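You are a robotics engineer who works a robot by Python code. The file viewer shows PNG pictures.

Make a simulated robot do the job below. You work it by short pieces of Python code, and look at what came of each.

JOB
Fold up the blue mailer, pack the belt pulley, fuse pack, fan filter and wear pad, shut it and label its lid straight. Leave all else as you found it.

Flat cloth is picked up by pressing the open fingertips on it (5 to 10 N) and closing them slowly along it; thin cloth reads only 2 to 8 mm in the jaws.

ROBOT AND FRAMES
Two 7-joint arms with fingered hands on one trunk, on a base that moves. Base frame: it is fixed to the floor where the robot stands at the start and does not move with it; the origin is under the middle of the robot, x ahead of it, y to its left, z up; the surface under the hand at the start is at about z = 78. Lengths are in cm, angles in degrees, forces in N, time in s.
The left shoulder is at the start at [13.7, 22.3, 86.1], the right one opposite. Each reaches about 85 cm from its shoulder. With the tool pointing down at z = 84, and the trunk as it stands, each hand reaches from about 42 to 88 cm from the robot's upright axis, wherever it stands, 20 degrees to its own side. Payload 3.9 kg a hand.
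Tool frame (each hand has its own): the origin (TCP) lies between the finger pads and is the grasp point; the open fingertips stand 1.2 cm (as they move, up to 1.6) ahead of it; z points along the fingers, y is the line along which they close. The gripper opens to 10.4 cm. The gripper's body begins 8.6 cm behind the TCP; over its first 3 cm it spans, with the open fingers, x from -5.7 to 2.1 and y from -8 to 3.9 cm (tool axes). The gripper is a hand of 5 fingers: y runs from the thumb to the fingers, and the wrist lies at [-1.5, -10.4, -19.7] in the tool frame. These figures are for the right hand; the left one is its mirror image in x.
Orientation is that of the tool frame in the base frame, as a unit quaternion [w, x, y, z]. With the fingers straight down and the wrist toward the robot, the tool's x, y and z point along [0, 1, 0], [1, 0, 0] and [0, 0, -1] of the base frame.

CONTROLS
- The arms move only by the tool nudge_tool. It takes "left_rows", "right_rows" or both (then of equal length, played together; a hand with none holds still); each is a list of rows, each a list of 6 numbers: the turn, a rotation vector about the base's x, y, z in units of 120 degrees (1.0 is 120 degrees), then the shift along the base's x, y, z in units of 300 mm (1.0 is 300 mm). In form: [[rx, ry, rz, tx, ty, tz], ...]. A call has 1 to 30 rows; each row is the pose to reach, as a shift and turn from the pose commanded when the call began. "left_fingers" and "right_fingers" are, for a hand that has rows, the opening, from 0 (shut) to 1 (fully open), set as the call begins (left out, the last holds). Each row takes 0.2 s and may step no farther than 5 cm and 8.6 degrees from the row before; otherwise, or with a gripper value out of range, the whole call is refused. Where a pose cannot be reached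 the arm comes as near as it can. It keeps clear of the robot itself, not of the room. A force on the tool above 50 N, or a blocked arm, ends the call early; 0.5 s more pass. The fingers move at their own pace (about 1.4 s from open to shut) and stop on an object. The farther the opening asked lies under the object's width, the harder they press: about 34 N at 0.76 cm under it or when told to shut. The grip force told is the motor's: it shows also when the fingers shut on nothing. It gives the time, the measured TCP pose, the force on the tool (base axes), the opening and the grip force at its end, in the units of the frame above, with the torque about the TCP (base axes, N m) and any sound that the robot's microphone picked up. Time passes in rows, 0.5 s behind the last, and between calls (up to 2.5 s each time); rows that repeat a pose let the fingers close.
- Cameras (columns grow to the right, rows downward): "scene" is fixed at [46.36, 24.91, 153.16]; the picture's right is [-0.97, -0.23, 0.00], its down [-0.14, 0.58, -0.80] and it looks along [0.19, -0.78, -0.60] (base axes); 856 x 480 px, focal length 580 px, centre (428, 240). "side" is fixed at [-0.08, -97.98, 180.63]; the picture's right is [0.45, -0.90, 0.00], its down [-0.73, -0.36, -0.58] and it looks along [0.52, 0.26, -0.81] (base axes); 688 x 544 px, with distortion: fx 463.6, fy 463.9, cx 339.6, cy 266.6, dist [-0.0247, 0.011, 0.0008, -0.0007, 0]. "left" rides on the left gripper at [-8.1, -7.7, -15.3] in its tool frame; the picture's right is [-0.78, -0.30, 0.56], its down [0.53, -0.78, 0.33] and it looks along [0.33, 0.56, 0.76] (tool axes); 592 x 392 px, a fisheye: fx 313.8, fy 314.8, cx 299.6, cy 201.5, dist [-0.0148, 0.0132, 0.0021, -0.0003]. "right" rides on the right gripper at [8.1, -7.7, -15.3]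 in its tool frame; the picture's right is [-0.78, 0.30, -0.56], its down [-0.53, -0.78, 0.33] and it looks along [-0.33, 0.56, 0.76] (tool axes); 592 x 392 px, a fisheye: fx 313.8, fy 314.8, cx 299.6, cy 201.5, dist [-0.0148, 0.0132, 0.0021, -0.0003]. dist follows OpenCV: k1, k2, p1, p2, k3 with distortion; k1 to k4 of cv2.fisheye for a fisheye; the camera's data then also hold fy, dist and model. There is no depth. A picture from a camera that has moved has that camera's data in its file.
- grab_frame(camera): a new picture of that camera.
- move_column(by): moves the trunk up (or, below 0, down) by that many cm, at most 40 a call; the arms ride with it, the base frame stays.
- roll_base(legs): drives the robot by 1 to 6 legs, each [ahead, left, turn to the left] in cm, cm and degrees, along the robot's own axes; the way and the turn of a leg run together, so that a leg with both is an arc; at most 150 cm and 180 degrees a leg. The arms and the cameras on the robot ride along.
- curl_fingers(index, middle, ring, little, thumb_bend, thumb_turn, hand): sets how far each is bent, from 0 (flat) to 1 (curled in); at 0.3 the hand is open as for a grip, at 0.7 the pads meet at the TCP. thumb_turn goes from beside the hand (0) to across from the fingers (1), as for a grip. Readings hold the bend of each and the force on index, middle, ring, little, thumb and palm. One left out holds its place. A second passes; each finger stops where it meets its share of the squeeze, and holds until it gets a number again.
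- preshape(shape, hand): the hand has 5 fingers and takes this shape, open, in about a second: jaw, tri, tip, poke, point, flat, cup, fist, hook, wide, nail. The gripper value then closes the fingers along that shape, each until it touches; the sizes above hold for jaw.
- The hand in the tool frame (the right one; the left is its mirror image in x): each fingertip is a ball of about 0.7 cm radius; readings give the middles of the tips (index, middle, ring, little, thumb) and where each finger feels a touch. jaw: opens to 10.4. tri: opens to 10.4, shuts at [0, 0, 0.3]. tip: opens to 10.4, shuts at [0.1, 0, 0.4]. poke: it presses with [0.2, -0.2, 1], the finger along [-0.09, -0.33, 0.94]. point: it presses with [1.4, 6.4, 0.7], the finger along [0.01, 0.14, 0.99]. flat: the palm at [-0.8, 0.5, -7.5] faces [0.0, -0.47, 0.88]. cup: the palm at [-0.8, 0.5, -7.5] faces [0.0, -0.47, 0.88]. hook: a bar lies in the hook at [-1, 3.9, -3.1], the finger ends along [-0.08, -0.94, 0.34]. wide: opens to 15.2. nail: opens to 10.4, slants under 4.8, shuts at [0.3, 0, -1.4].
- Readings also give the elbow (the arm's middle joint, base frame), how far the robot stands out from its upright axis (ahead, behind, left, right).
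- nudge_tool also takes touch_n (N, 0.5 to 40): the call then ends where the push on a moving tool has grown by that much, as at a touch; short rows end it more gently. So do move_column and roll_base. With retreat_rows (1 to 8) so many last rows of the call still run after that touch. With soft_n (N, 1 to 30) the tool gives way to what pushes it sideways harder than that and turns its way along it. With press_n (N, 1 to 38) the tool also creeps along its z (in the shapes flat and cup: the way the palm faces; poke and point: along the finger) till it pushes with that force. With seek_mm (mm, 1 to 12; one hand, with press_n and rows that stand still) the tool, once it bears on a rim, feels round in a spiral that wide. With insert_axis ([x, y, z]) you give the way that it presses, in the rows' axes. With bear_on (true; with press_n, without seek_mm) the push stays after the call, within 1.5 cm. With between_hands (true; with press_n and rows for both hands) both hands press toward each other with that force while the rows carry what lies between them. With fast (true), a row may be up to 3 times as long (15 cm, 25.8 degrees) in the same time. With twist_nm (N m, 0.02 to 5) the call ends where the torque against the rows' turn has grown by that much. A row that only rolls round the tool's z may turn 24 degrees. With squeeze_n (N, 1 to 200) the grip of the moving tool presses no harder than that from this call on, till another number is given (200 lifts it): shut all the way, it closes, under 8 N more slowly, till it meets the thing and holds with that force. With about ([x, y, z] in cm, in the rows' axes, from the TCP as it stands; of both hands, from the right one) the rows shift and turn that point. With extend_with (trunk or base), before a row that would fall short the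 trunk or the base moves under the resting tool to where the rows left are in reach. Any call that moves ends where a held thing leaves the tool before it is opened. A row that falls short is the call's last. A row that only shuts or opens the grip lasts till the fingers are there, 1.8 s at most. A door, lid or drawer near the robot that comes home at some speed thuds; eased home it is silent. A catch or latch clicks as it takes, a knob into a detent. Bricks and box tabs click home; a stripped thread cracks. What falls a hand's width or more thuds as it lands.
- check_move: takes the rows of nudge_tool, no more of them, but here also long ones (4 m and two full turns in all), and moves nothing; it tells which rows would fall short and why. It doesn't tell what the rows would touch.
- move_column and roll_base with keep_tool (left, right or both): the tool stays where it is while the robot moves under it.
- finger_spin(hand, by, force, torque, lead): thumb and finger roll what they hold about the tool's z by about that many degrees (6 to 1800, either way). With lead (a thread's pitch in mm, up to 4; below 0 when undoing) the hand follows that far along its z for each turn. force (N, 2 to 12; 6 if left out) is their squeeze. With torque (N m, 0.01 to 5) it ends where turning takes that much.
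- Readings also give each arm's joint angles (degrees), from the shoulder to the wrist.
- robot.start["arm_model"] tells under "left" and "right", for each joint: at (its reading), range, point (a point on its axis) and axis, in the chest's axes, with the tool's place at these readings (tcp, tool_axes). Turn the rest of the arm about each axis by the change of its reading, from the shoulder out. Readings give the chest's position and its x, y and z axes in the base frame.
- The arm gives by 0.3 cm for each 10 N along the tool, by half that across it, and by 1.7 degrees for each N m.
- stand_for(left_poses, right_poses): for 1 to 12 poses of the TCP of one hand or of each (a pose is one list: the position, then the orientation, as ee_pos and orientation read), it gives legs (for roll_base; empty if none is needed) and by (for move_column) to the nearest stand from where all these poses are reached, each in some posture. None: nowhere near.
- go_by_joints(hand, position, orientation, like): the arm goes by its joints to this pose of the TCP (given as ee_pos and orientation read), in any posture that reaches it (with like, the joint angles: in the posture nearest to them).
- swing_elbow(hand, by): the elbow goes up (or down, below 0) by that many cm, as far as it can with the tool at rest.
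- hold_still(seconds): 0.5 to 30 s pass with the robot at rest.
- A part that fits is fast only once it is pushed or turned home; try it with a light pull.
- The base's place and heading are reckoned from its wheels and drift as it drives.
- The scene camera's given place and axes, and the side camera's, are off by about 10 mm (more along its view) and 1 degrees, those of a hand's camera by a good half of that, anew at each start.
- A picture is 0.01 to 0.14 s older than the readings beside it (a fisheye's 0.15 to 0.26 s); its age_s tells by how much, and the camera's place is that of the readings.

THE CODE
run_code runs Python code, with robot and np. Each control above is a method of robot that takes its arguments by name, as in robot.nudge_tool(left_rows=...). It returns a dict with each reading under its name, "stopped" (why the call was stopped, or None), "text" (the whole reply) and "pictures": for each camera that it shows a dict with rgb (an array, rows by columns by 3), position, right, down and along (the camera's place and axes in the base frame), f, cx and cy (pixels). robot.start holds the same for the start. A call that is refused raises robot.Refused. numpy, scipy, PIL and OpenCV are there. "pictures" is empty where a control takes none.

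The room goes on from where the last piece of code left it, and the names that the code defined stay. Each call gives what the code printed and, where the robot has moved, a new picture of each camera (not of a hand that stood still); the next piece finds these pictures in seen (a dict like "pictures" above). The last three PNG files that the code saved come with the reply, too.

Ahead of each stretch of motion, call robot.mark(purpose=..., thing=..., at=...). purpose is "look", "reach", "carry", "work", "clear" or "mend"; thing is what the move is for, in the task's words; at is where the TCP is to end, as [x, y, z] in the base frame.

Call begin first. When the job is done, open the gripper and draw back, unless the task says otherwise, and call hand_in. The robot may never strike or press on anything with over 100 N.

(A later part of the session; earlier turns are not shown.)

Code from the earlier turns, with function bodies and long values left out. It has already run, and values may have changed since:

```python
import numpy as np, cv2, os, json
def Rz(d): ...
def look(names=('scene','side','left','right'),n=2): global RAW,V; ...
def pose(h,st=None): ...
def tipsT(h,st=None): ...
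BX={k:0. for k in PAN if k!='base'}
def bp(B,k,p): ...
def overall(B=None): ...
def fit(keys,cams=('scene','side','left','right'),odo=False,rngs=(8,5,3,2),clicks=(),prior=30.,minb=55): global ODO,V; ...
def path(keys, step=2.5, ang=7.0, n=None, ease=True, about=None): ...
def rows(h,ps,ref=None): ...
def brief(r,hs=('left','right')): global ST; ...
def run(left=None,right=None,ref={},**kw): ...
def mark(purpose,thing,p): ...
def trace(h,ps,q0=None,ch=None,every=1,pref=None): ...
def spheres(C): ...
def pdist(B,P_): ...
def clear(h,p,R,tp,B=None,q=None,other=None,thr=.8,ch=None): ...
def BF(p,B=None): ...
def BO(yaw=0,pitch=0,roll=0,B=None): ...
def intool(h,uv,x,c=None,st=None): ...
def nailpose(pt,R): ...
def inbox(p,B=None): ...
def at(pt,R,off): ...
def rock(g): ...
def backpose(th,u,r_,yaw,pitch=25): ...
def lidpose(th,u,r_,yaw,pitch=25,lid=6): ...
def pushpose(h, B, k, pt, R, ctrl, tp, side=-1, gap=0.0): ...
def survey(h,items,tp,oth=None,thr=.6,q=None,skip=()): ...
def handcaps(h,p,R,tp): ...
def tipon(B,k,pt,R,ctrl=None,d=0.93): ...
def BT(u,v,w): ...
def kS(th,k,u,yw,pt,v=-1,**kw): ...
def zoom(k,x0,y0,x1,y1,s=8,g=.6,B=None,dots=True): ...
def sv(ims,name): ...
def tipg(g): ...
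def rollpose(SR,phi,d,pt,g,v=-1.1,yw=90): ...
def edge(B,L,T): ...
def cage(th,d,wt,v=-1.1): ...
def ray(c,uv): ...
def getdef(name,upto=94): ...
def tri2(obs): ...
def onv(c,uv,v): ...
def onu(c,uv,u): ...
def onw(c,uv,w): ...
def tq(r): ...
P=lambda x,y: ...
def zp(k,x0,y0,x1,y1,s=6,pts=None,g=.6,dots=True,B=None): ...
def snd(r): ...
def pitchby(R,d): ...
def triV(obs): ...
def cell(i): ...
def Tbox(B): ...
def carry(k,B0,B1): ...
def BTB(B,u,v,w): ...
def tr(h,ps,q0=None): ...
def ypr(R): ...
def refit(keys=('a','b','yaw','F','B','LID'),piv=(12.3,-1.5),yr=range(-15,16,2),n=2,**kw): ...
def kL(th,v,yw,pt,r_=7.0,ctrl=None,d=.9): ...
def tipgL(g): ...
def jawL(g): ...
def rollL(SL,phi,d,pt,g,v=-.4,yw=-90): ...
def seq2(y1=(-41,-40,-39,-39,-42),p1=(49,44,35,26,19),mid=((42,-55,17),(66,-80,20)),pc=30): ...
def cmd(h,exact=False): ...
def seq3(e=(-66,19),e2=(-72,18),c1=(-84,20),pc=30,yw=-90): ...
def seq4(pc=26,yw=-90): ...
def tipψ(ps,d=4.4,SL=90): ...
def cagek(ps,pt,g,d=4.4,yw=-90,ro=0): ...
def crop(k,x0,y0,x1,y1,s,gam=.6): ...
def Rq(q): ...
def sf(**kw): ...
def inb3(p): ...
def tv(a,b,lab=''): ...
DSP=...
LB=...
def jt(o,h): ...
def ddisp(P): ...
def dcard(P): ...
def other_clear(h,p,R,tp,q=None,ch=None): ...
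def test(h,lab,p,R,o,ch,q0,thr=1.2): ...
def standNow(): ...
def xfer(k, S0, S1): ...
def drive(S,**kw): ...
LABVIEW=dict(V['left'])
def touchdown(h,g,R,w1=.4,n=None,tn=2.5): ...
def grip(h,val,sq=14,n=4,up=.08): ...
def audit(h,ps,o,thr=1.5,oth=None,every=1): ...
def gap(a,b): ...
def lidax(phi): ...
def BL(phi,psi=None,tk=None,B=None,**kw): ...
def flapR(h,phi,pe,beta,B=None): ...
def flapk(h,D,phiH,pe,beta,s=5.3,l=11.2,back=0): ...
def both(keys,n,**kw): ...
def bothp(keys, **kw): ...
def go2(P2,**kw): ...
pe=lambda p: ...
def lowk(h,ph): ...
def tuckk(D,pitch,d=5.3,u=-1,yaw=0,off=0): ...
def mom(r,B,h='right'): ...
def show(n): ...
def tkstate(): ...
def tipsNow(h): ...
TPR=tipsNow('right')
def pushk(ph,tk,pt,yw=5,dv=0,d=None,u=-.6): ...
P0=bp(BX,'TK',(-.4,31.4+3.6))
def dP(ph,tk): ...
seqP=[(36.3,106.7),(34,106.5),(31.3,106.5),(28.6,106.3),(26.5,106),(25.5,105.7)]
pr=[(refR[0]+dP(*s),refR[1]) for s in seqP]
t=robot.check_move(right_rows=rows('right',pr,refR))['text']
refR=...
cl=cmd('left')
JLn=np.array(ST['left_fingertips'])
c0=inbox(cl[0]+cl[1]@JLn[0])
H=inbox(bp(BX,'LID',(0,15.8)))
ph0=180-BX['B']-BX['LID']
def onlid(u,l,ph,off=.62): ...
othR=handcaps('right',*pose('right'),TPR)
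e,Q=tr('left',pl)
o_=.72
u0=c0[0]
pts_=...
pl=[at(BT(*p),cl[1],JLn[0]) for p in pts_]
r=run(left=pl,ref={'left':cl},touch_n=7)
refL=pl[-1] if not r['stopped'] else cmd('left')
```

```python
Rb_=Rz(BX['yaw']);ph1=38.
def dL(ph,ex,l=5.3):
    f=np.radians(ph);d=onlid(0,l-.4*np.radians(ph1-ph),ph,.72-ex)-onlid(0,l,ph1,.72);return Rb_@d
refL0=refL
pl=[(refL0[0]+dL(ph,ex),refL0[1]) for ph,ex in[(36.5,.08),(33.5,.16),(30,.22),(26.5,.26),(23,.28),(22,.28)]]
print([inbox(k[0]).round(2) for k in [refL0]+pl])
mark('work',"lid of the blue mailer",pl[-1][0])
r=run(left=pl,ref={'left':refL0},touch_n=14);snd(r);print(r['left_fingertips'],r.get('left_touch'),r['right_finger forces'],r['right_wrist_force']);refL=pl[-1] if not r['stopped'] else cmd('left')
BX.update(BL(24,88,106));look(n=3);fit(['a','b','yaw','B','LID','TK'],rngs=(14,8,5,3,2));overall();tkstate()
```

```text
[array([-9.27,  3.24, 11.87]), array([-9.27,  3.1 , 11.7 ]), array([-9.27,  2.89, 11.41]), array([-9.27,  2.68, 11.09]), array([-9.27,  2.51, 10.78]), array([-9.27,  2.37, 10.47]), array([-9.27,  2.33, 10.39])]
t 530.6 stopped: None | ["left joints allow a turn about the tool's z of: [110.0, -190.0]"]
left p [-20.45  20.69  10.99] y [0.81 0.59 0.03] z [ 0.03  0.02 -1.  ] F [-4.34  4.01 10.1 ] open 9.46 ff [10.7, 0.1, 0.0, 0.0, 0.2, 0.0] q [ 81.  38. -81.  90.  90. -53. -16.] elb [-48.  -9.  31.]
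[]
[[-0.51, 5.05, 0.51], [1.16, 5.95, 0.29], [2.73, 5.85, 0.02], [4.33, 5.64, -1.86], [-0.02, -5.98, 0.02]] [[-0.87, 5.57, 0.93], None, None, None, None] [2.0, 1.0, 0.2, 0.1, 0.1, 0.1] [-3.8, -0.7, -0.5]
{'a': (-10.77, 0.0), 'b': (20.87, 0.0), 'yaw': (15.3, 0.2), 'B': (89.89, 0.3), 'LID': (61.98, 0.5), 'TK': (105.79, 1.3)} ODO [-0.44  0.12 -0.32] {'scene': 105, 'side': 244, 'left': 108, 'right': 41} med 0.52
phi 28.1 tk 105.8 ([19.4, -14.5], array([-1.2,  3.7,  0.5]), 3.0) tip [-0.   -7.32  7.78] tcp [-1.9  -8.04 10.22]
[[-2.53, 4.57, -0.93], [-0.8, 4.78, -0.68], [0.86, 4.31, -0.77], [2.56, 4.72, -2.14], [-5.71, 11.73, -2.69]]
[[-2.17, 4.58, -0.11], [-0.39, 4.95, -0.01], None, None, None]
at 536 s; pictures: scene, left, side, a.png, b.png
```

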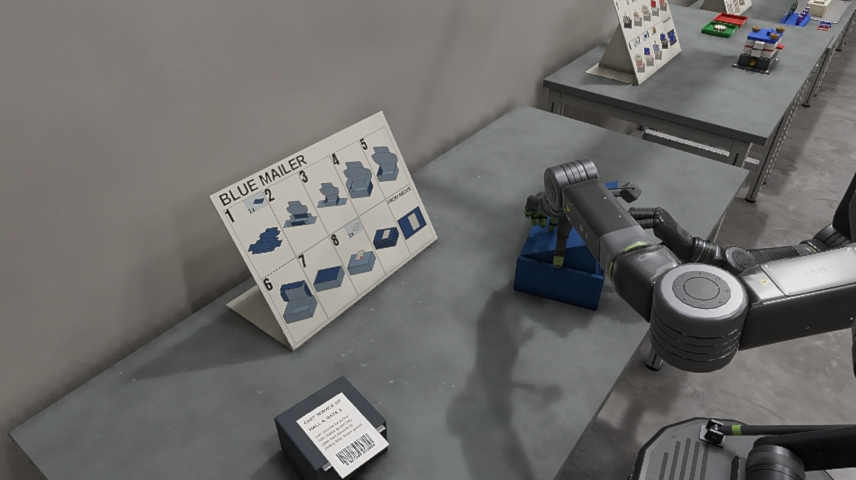

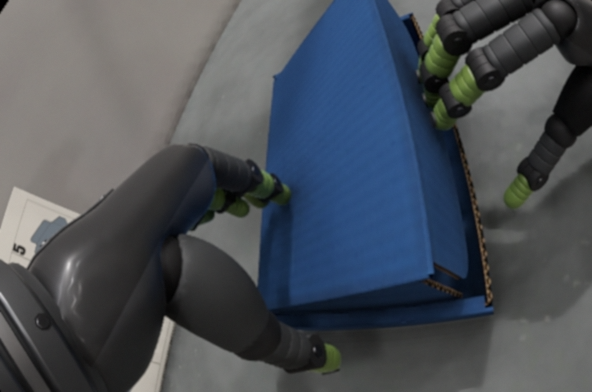

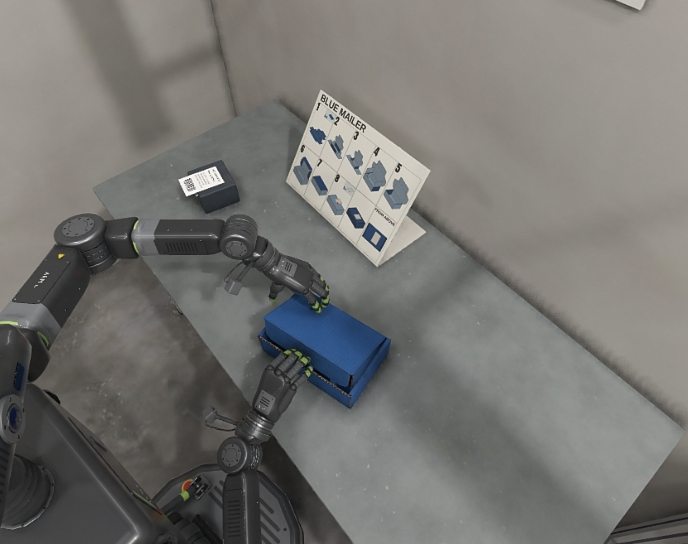

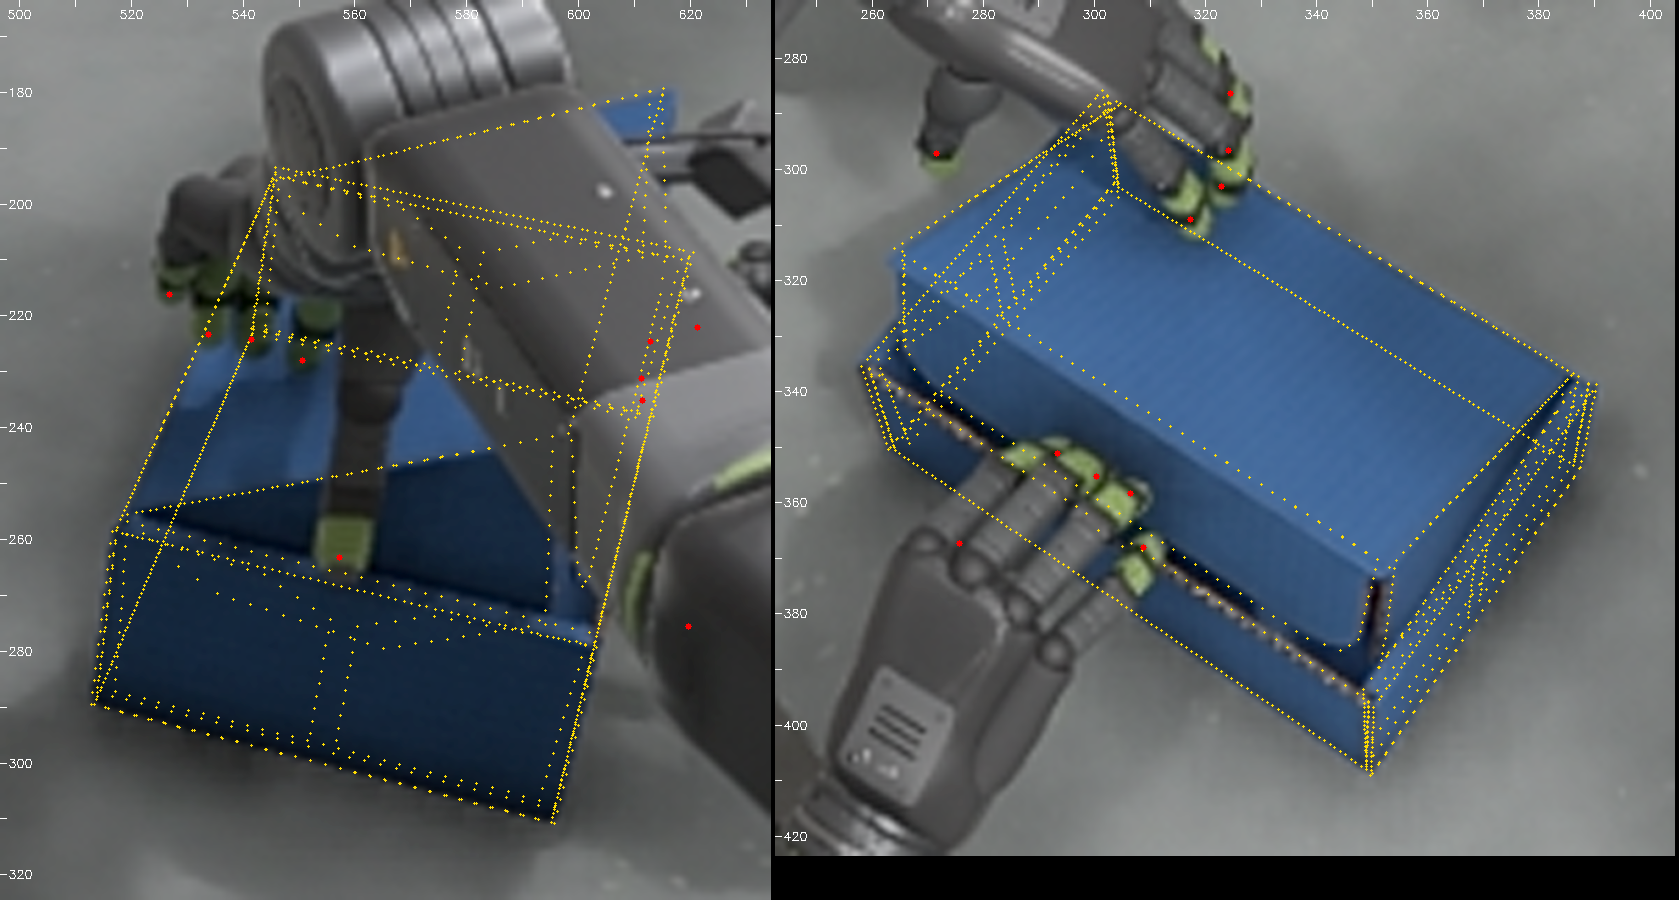

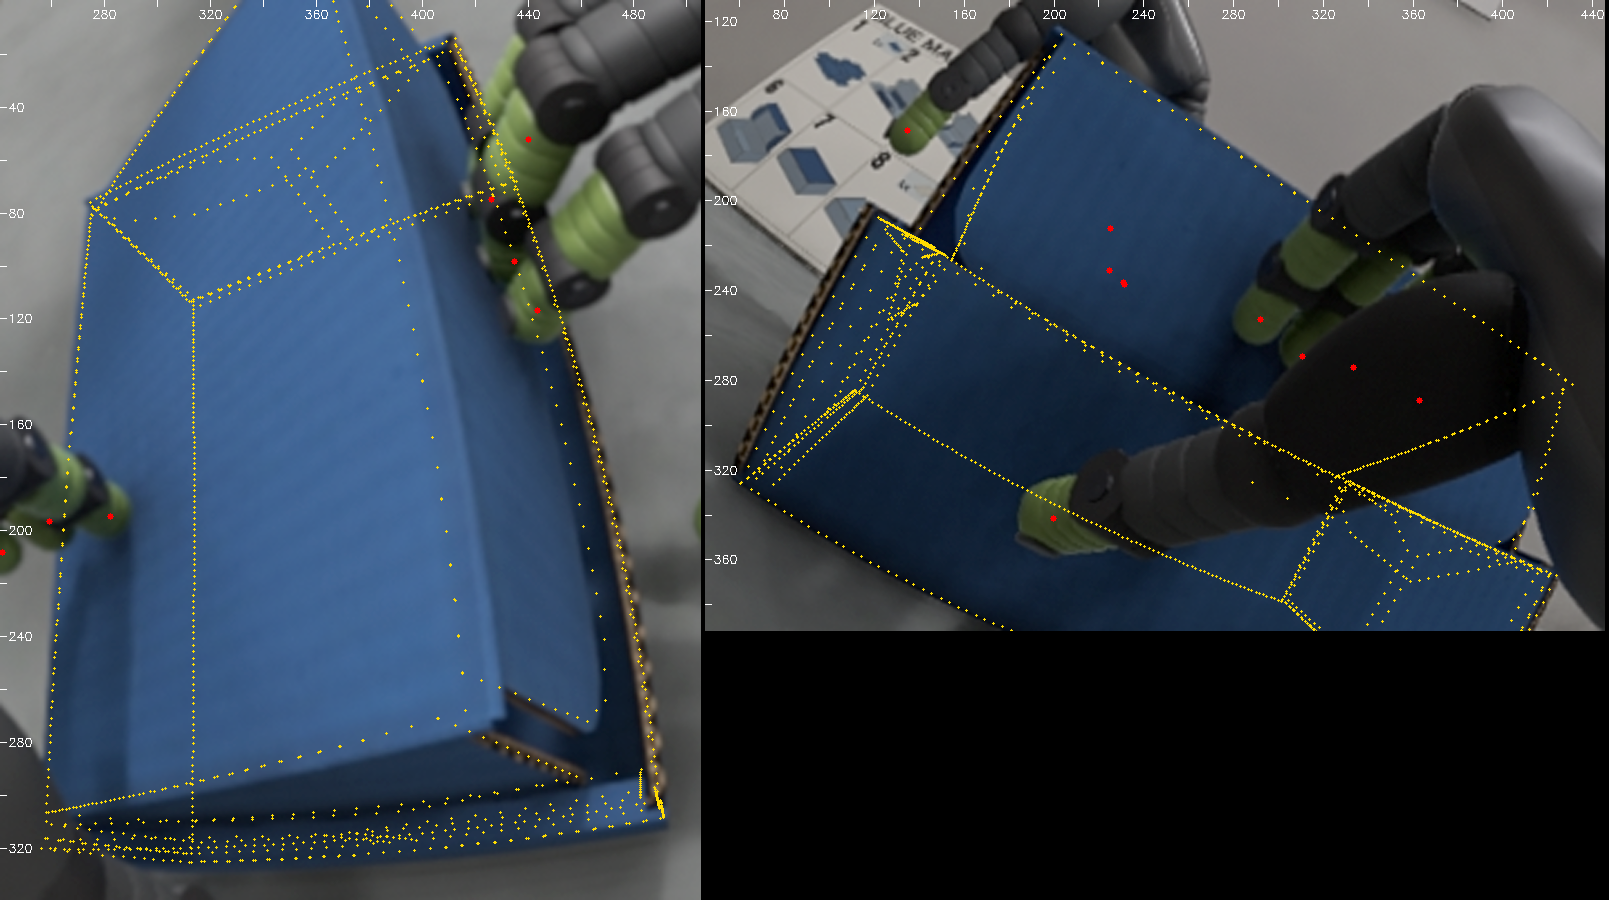

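```python
Rb_=Rz(BX['yaw'])
seqL=[(26,.7),(23,.7),(20,.68),(17,.66),(14,.65),(11,.65),(8,.65),(5,.65),(2.5,.65),(1,.65),(0.5,.65)]
pl=[(refL0[0]+dL(ph,ex),refL0[1]) for ph,ex in seqL]
cR=inbox(refR[0]);print(cR,ypr(refR[1]))
R2=BO(3,62)
kr=[(BT(*(cR+[0,-.1,-.4])),refR[1]),(BT(*(cR+[0,-.2,-.85])),refR[1]),(BT(*(cR+[0,-.35,-1.0])),refR[1])]
pr=kr+path([kr[-1],(BT(-1.7,-9.9,9.9),BO(3,70)),(BT(-1.2,-9.3,11.6),BO(3,66)),(BT(-.7,-7.3,11.4),BO(3,63)),(BT(-.5,-6.9,10.2),R2)],n=8)
JL2=np.array(ST['left_fingertips']);e,Q=tr('right',pr)
for (ph,ex),a,b,q in zip(seqL,pl,pr,Q):
    D=BL(max(ph,0)+2,88,min(106,90+ph));print(ph,inbox(b[0]).round(1),q.round(),clear('right',*b,TPR,D,q,handcaps('left',*a,JL2),1.0),clear('left',*a,JL2,D,None,None,.5))
t=robot.check_move(left_rows=rows('left',pl,refL),right_rows=rows('right',pr,refR))['text'];print(t[:100])
```

```text
[-1.89 -8.   10.35] [18. 72. -0.]
26 [-1.9 -8.1  9.9] [ -1.  11. -46. 109.  74.  40. -79.] {'f0/TK': 0.1, 'f2/TK': 0.1, 'f1/TK': -0.2} {'f0/LID': -0.6, 'f1/LID': 0.2}
23 [-1.9 -8.2  9.5] [ -0.  11. -47. 108.  74.  40. -78.] {'f0/TK': 0.1, 'f2/TK': 0.1, 'f1/TK': -0.1} {'f0/LID': -0.6, 'f1/LID': 0.1}
20 [-1.9 -8.3  9.3] [ -0.  11. -47. 108.  74.  41. -78.] {'f0/TK': 0.2, 'f2/TK': 0.2, 'f1/TK': -0.0} {'f0/LID': -0.6, 'f1/LID': 0.0}
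17 [-1.9 -9.   9.4] [ -1.  12. -47. 109.  75.  41. -80.] {'f0/TK': 0.9, 'f2/TK': 0.9, 'f1/TK': 0.6} {'f0/LID': -0.6, 'f1/LID': -0.1}
14 [-1.7 -9.9  9.8] [ -3.  12. -47. 112.  77.  39. -83.] {} {'f0/LID': -0.6, 'f1/LID': -0.1}
11 [-1.5 -9.8 10.7] [ -4.  11. -45. 115.  82.  36. -89.] {} {'f0/LID': -0.6, 'f2/LID': 0.3, 'f1/LID': -0.3}
8 [-1.2 -9.3 11.6] [ -5.   9. -42. 118.  90.  34. -98.] {} {'f0/LID': -0.6, 'f2/LID': 0.2, 'f1/LID': -0.4}
5 [-1.  -8.5 11.6] [  -4.    8.  -41.  118.   96.   33. -103.] {} {'f0/LID': -0.6, 'f2/LID': -0.0, 'f1/LID': -0.5}
2.5 [-0.7 -7.4 11.4] [  -2.    8.  -41.  117.  101.   33. -107.] {} {'f0/LID': -0.6, 'f2/LID': -0.2, 'f1/LID': -0.6}
1 [-0.6 -7.  10.8] [  -1.    9.  -41.  117.  102.   34. -107.] {} {'f0/LID': -0.6, 'f2/LID': -0.3, 'f1/LID': -0.6}
0.5 [-0.5 -6.9 10.2] [  -1.    9.  -41.  116.  102.   34. -106.] {} {'f0/LID': -0.6, 'f2/LID': -0.3, 'f1/LID': -0.6}
every row is in reach
left fingertips at the last pose, as now bent (base frame): [[43.2, -69.8, 85.
at 538 s; pictures: scene, side
```

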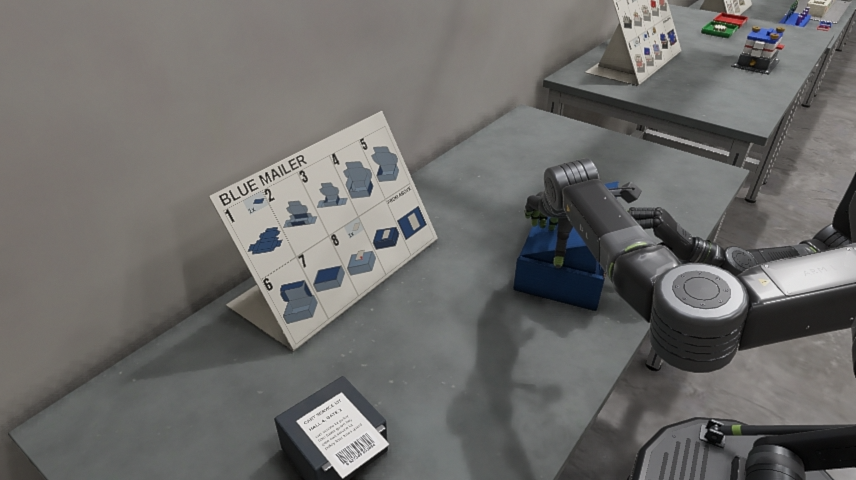

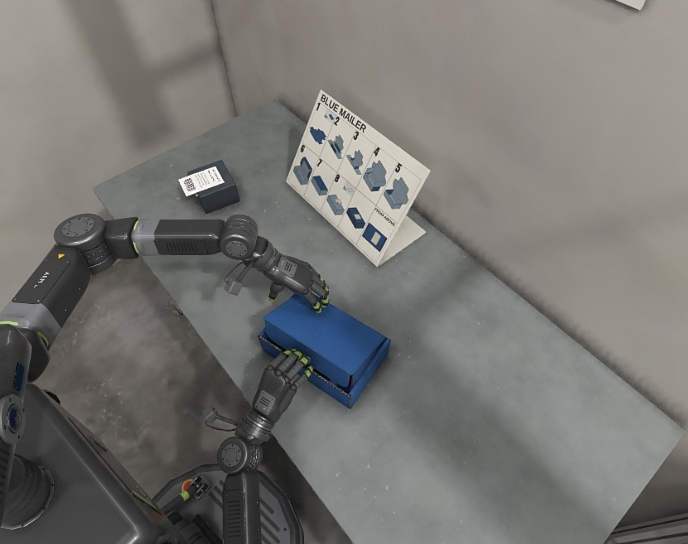

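```python
R2=BO(3,70)
pr=kr+path([kr[-1],(BT(-1.7,-9.7,9.9),BO(3,71)),(BT(-1.2,-9.2,11.4),R2),(BT(-.7,-7.4,11.2),R2),(BT(-.5,-6.9,10.1),R2)],n=8)
t=robot.check_move(left_rows=rows('left',pl,refL),right_rows=rows('right',pr,refR))['text'];print(t[:100])
if t.startswith('every'):
    mark('work',"lid of the blue mailer",pl[-1][0])
    r=run(left=pl,right=pr,ref={'left':refL,'right':refR},touch_n=14);snd(r);print(r['left_fingertips'],r.get('left_touch'))
    refL=pl[-1] if not r['stopped'] else cmd('left');refR=pr[-1] if not r['stopped'] else cmd('right')
    BX.update(BL(4,88,94));look(n=3);fit(['a','b','yaw','B','LID'],rngs=(14,8,5,3,2));overall();print('phi',180-BX['B']-BX['LID'])
```

```text
every row is in reach
left fingertips at the last pose, as now bent (base frame): [[43.2, -69.8, 85.
t 544.1 stopped: None | ["left joints allow a turn about the tool's z of: [140.0, -190.0]", "right joints allow a turn about the tool's z of: [40.0, -90.0]"]
left p [-20.21  20.2    8.93] y [0.81 0.58 0.03] z [ 0.03  0.02 -1.  ] F [-2.46 -2.37 11.9 ] open 9.42 ff [0.7, 11.2, 0.0, 0.0, 0.1, 0.0] q [ 78.  39. -82.  90.  89. -50. -17.] elb [-48.  -9.  29.]
right p [-9.33 14.12 10.08] y [-0.11  0.33  0.94] z [-0.3   0.89 -0.35] F [-0.8   0.09 -0.1 ] open 6.91 ff [0.0, 0.0, 0.1, 0.0, 0.0, 0.0] q [  1.  12. -45. 111.  84.  38. -85.] elb [ 24. -23.   4.]
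[]
[[-0.5, 5.01, 0.51], [1.16, 5.95, 0.29], [2.73, 5.85, 0.02], [4.33, 5.64, -1.86], [-0.02, -5.98, 0.02]] [[-0.45, 5.02, 1.09], [1.16, 6.22, 1.11], None, None, None]
{'a': (-10.69, 0.0), 'b': (20.67, 0.0), 'yaw': (15.79, 0.1), 'B': (89.12, 0.3), 'LID': (89.78, 0.4)} ODO [-0.44  0.12 -0.32] {'scene': 73, 'side': 213, 'left': 80, 'right': 186} med 0.4
phi 1.1014050874729975
at 549 s; pictures: scene, right, left, side, a.png, b.png
```

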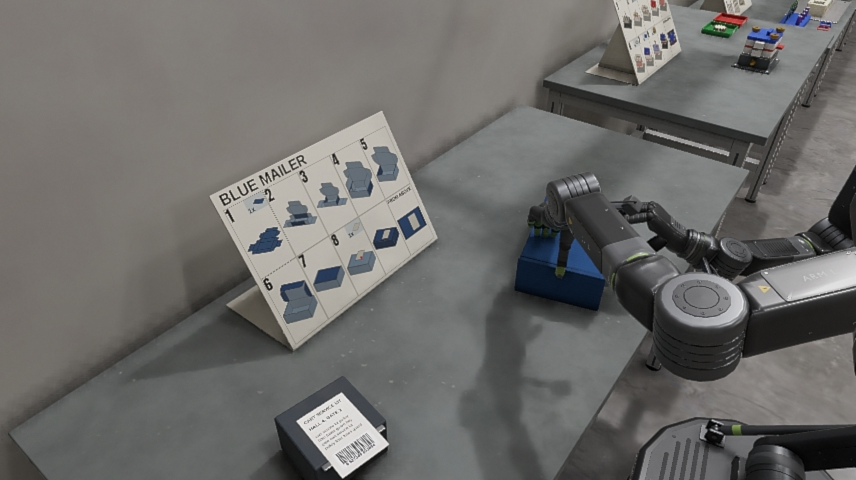

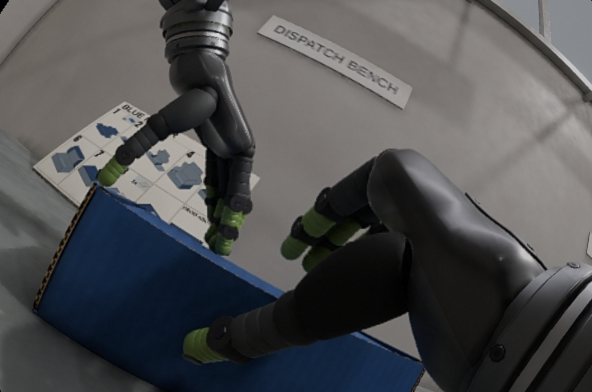

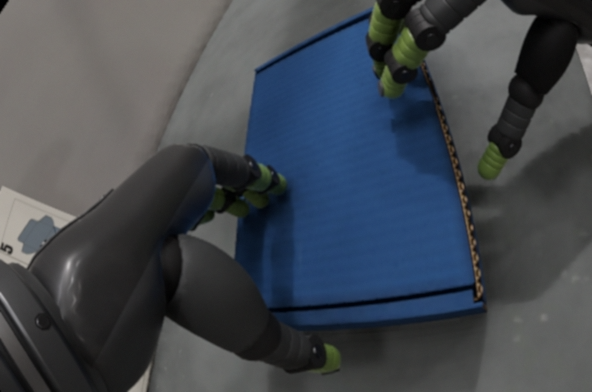

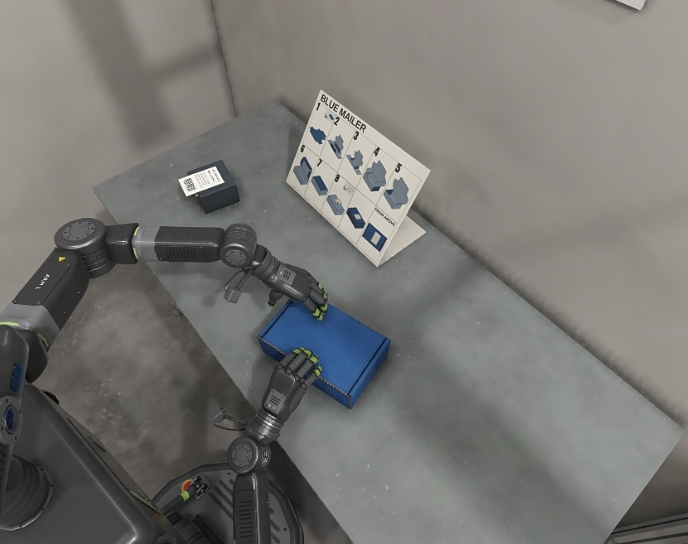

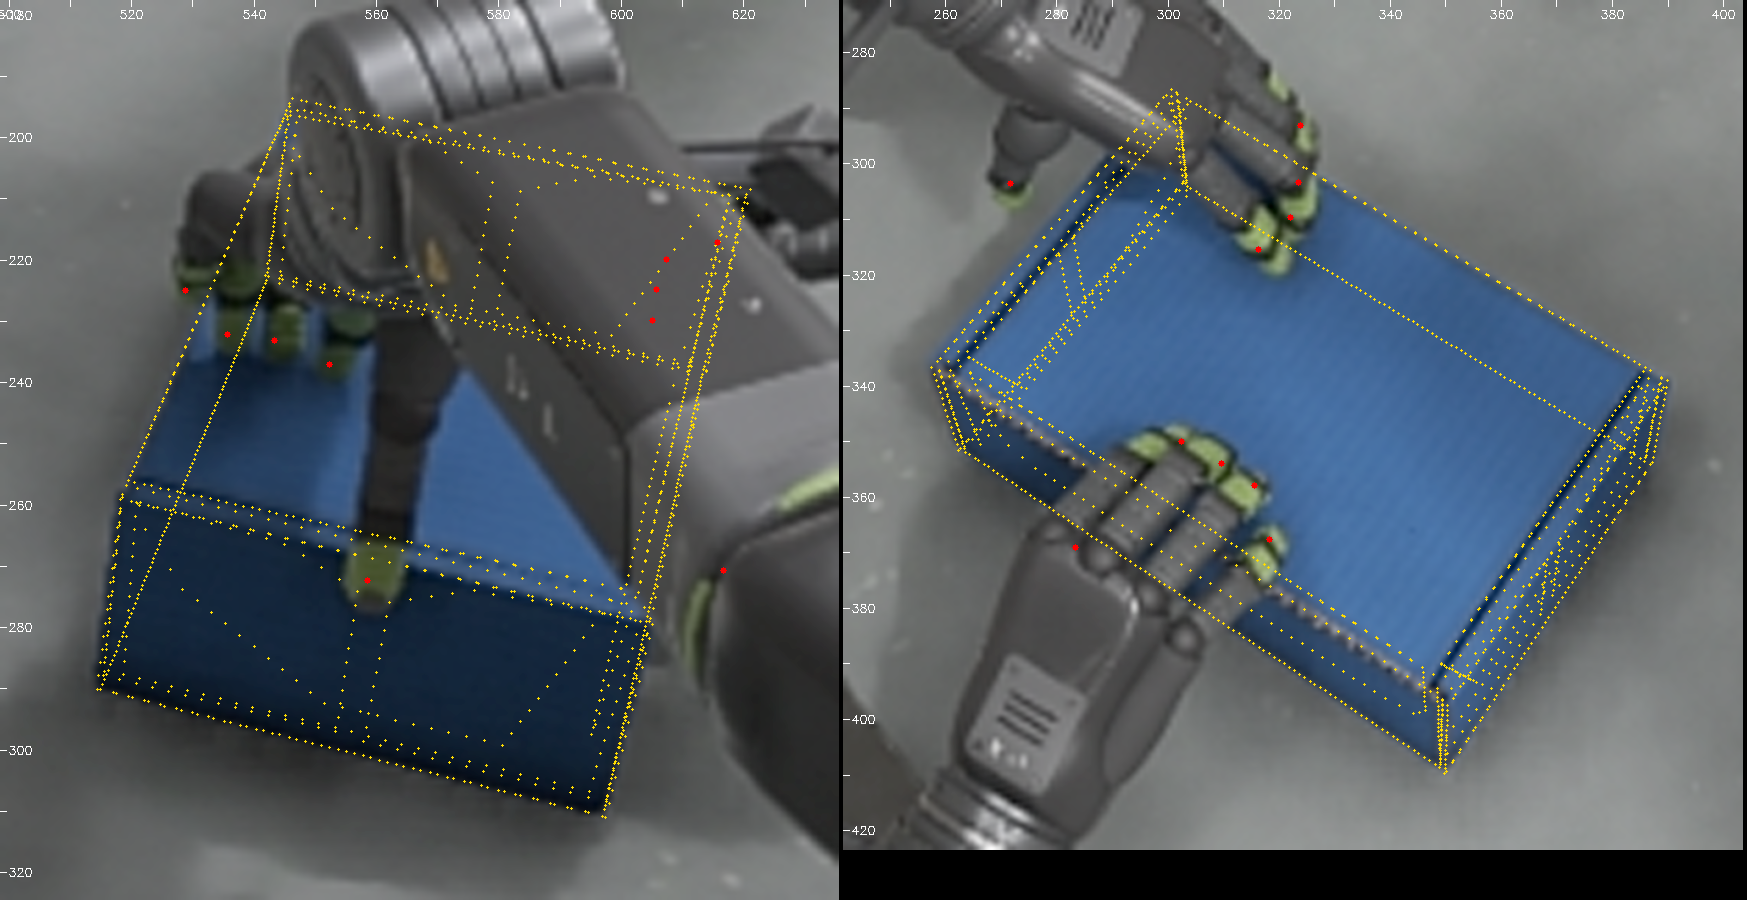

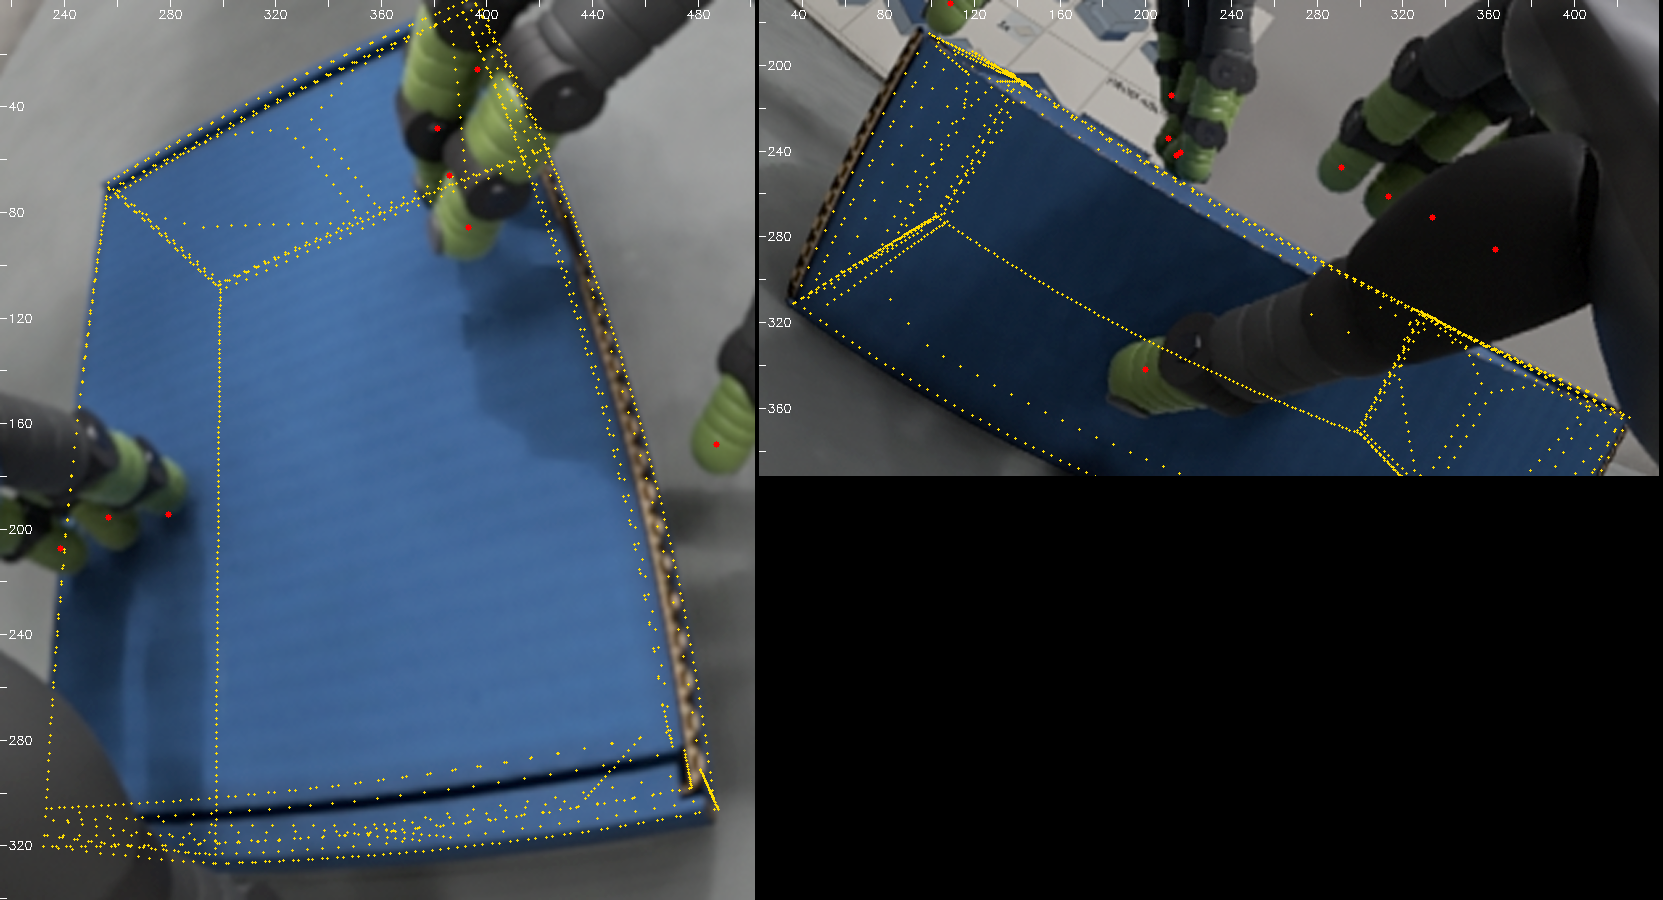

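```python
R3=BO(3,64)
pr=[(BT(-.5,-6.6,9.6),BO(3,68)),(BT(-.5,-6.2,8.9),BO(3,65)),(BT(-.5,-6.1,8.4),R3),(BT(-.5,-6.1,8.05),R3),(BT(-.5,-6.1,7.75),R3),(BT(-.5,-6.1,7.45),R3),(BT(-.5,-6.1,7.2),R3)]
print(inbox(pr[3][0]+TPR@R3.T).round(2))
t=robot.check_move(right_rows=rows('right',pr,refR))['text'];print(t[:100])
if t.startswith('every'):
    mark('work',"front edge of the mailer's lid",pr[-2][0])
    r=run(right=pr,ref={'right':refR},touch_n=8);snd(r);print(r['right_fingertips'],r.get('right_touch'),r['left_finger forces'])
    refR=pr[-1] if not r['stopped'] else cmd('right')
    look(n=3);fit(['a','b','yaw','B','LID'],rngs=(8,5,3,2));print('phi',180-BX['B']-BX['LID'],inbox(tipsT('right')).round(2))
    sv([zp('left',220,0,520,340,3,dots=False),zp('side',240,270,400,420,6,dots=False)],'d1.png')
```

```text
[[-1.16 -5.53  8.47]
 [ 0.52 -5.26  8.46]
 [ 2.18 -5.48  8.62]
 [ 3.98 -6.86  8.71]
 [-4.25 -9.85  2.33]]
every row is in reach
right fingertips at the last pose, as now bent (base frame): [[34.1, -71.7, 86
t 553.5 stopped: None | ["right joints allow a turn about the tool's z of: [40.0, -80.0]"]
right p [-9.51 14.51  7.67] y [-0.14  0.42  0.9 ] z [-0.29  0.85 -0.44] F [ 1.22 -2.09  6.1 ] open 7.06 ff [1.0, 4.5, 0.6, 0.0, 0.0, 0.1] q [  2.  13. -46. 109.  92.  38. -90.] elb [ 25. -22.   4.]
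[]
[[0.72, 0.89, 0.46], [-1.12, 0.94, 0.52], [-2.79, 0.87, 0.24], [-4.42, 0.3, -1.16], [3.78, -6.92, -0.7]] [[0.61, 0.41, 0.68], [-1.32, 0.6, 1.09], [-2.78, 0.3, 0.44], None, None] [0.1, 10.8, 0.1, 0.0, 0.1, 0.0]
{'a': (-10.65, 0.0), 'b': (20.68, 0.0), 'yaw': (15.82, 0.1), 'B': (89.11, 0.3), 'LID': (90.69, 0.3)} ODO [-0.44  0.12 -0.32] {'scene': 90, 'side': 222, 'left': 89, 'right': 119} med 0.45
phi 0.20120252426676188 [[ -1.35  -5.49   8.27]
 [  0.49  -5.32   8.28]
 [  2.17  -5.51   8.34]
 [  3.88  -6.92   8.44]
 [ -4.17 -10.12   1.77]]
at 559 s; pictures: scene, right, side, d1.png
```

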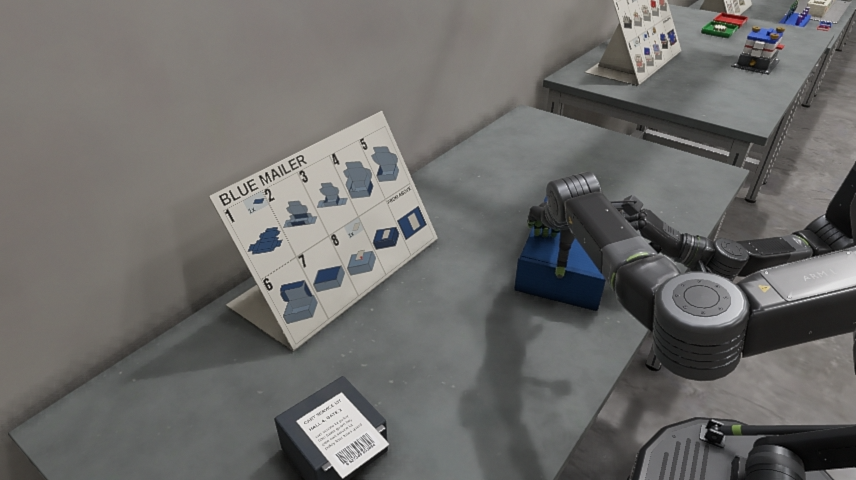

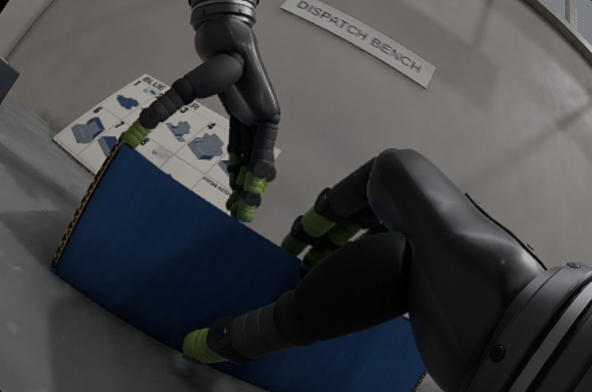

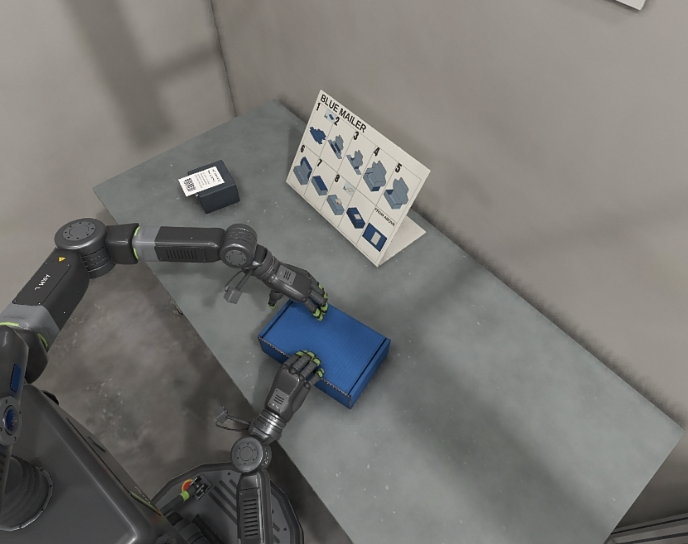

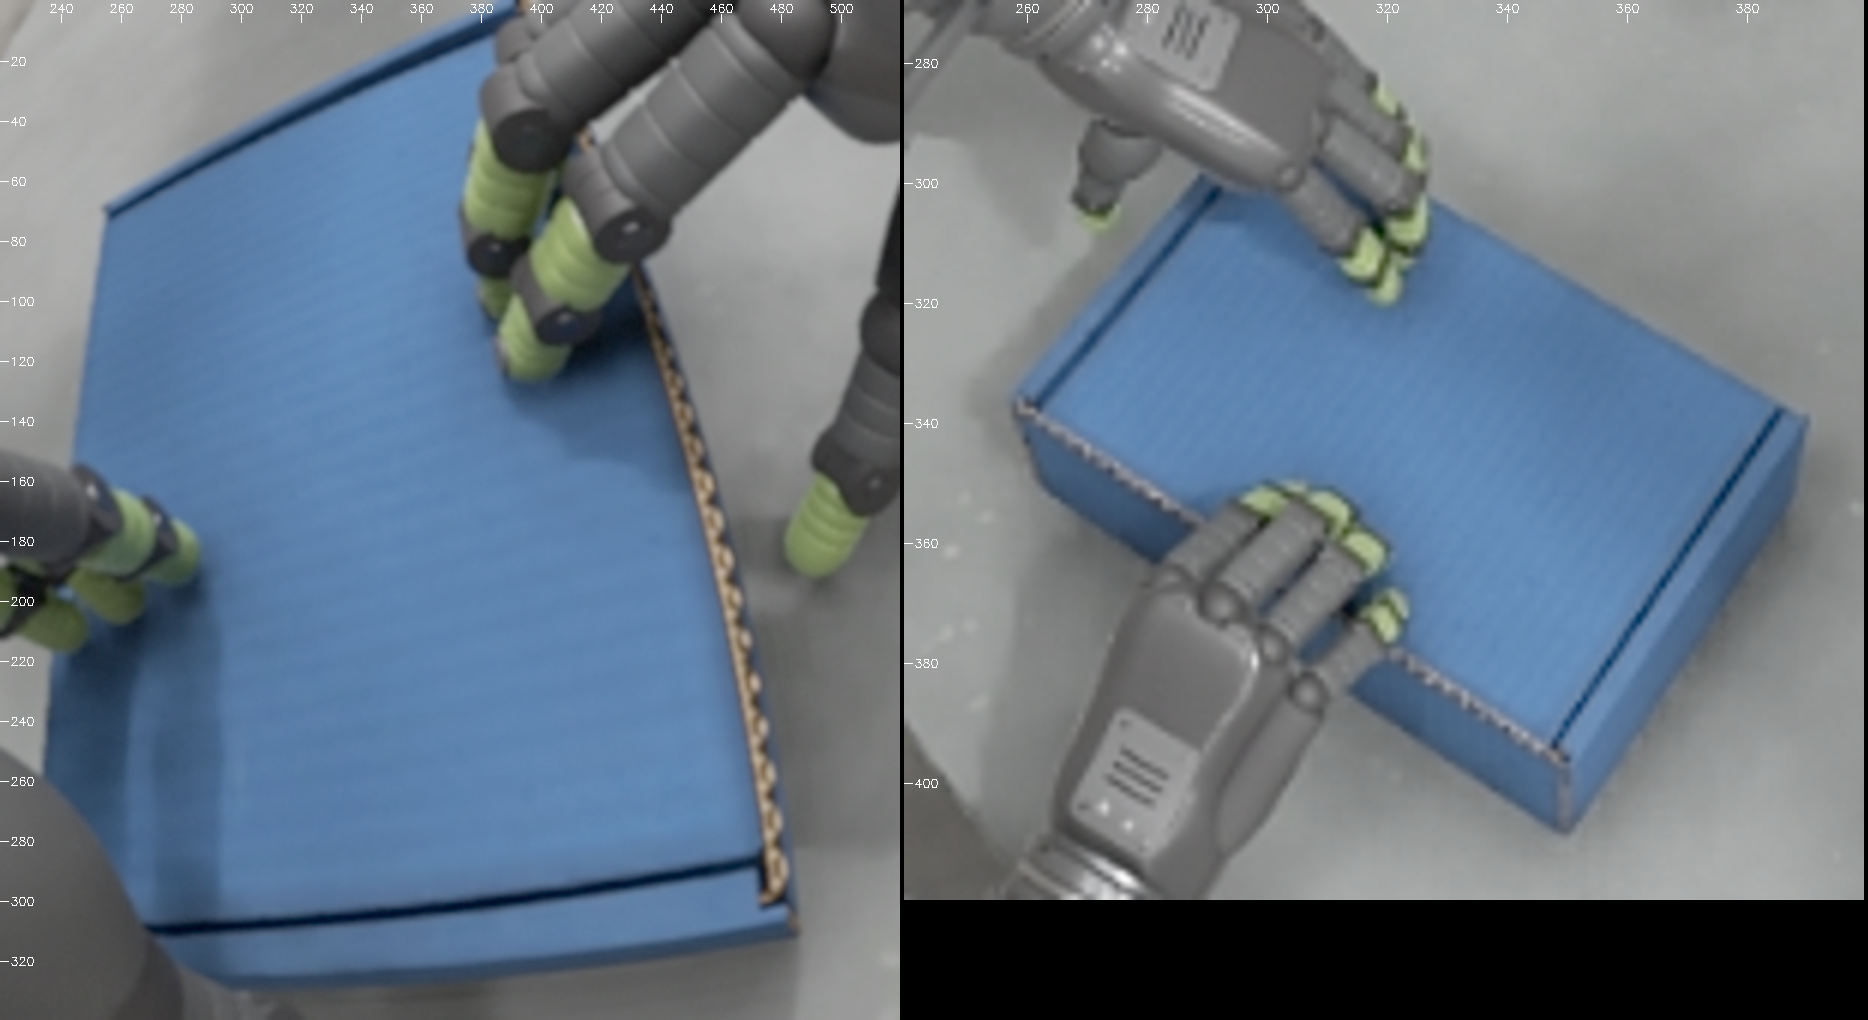

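```python
print(type(LABVIEW),LABVIEW.keys() if isinstance(LABVIEW,dict) else '')
look(('scene','side'),n=4)
V['lab']=LABVIEW
sv([zp('scene',265,365,400,480,7,dots=False),zp('side',168,150,250,222,10,dots=False)],'d1.png')
sv([zp('scene',335,180,445,290,9,dots=False),zp('side',330,180,410,262,10,dots=False)],'d2.png')
from PIL import Image
Image.fromarray(np.clip(LABVIEW['rgb'],0,255).astype(np.uint8)).resize((1776,1176),Image.LANCZOS).save('d3.png')
print(LB,DSP)
```

```text
<class 'dict'> dict_keys(['position', 'right', 'down', 'along', 'f', 'cx', 'cy', 'fy', 'dist', 'model', 'age_s', 'rgb', 'name'])
[array([-75.42,  31.62,   7.6 ]), array([-67.85,  30.13,   7.46]), array([-70.2 ,  18.98,   7.23]), array([-77.76,  20.42,   7.54])] [array([-76.83,  34.46,   7.28]), array([-65.52,  32.1 ,   7.44]), array([-67.5 ,  21.79,   7.26]), array([-78.89,  24.03,   7.15])]
at 563 s; pictures: d1.png, d2.png, d3.png
```

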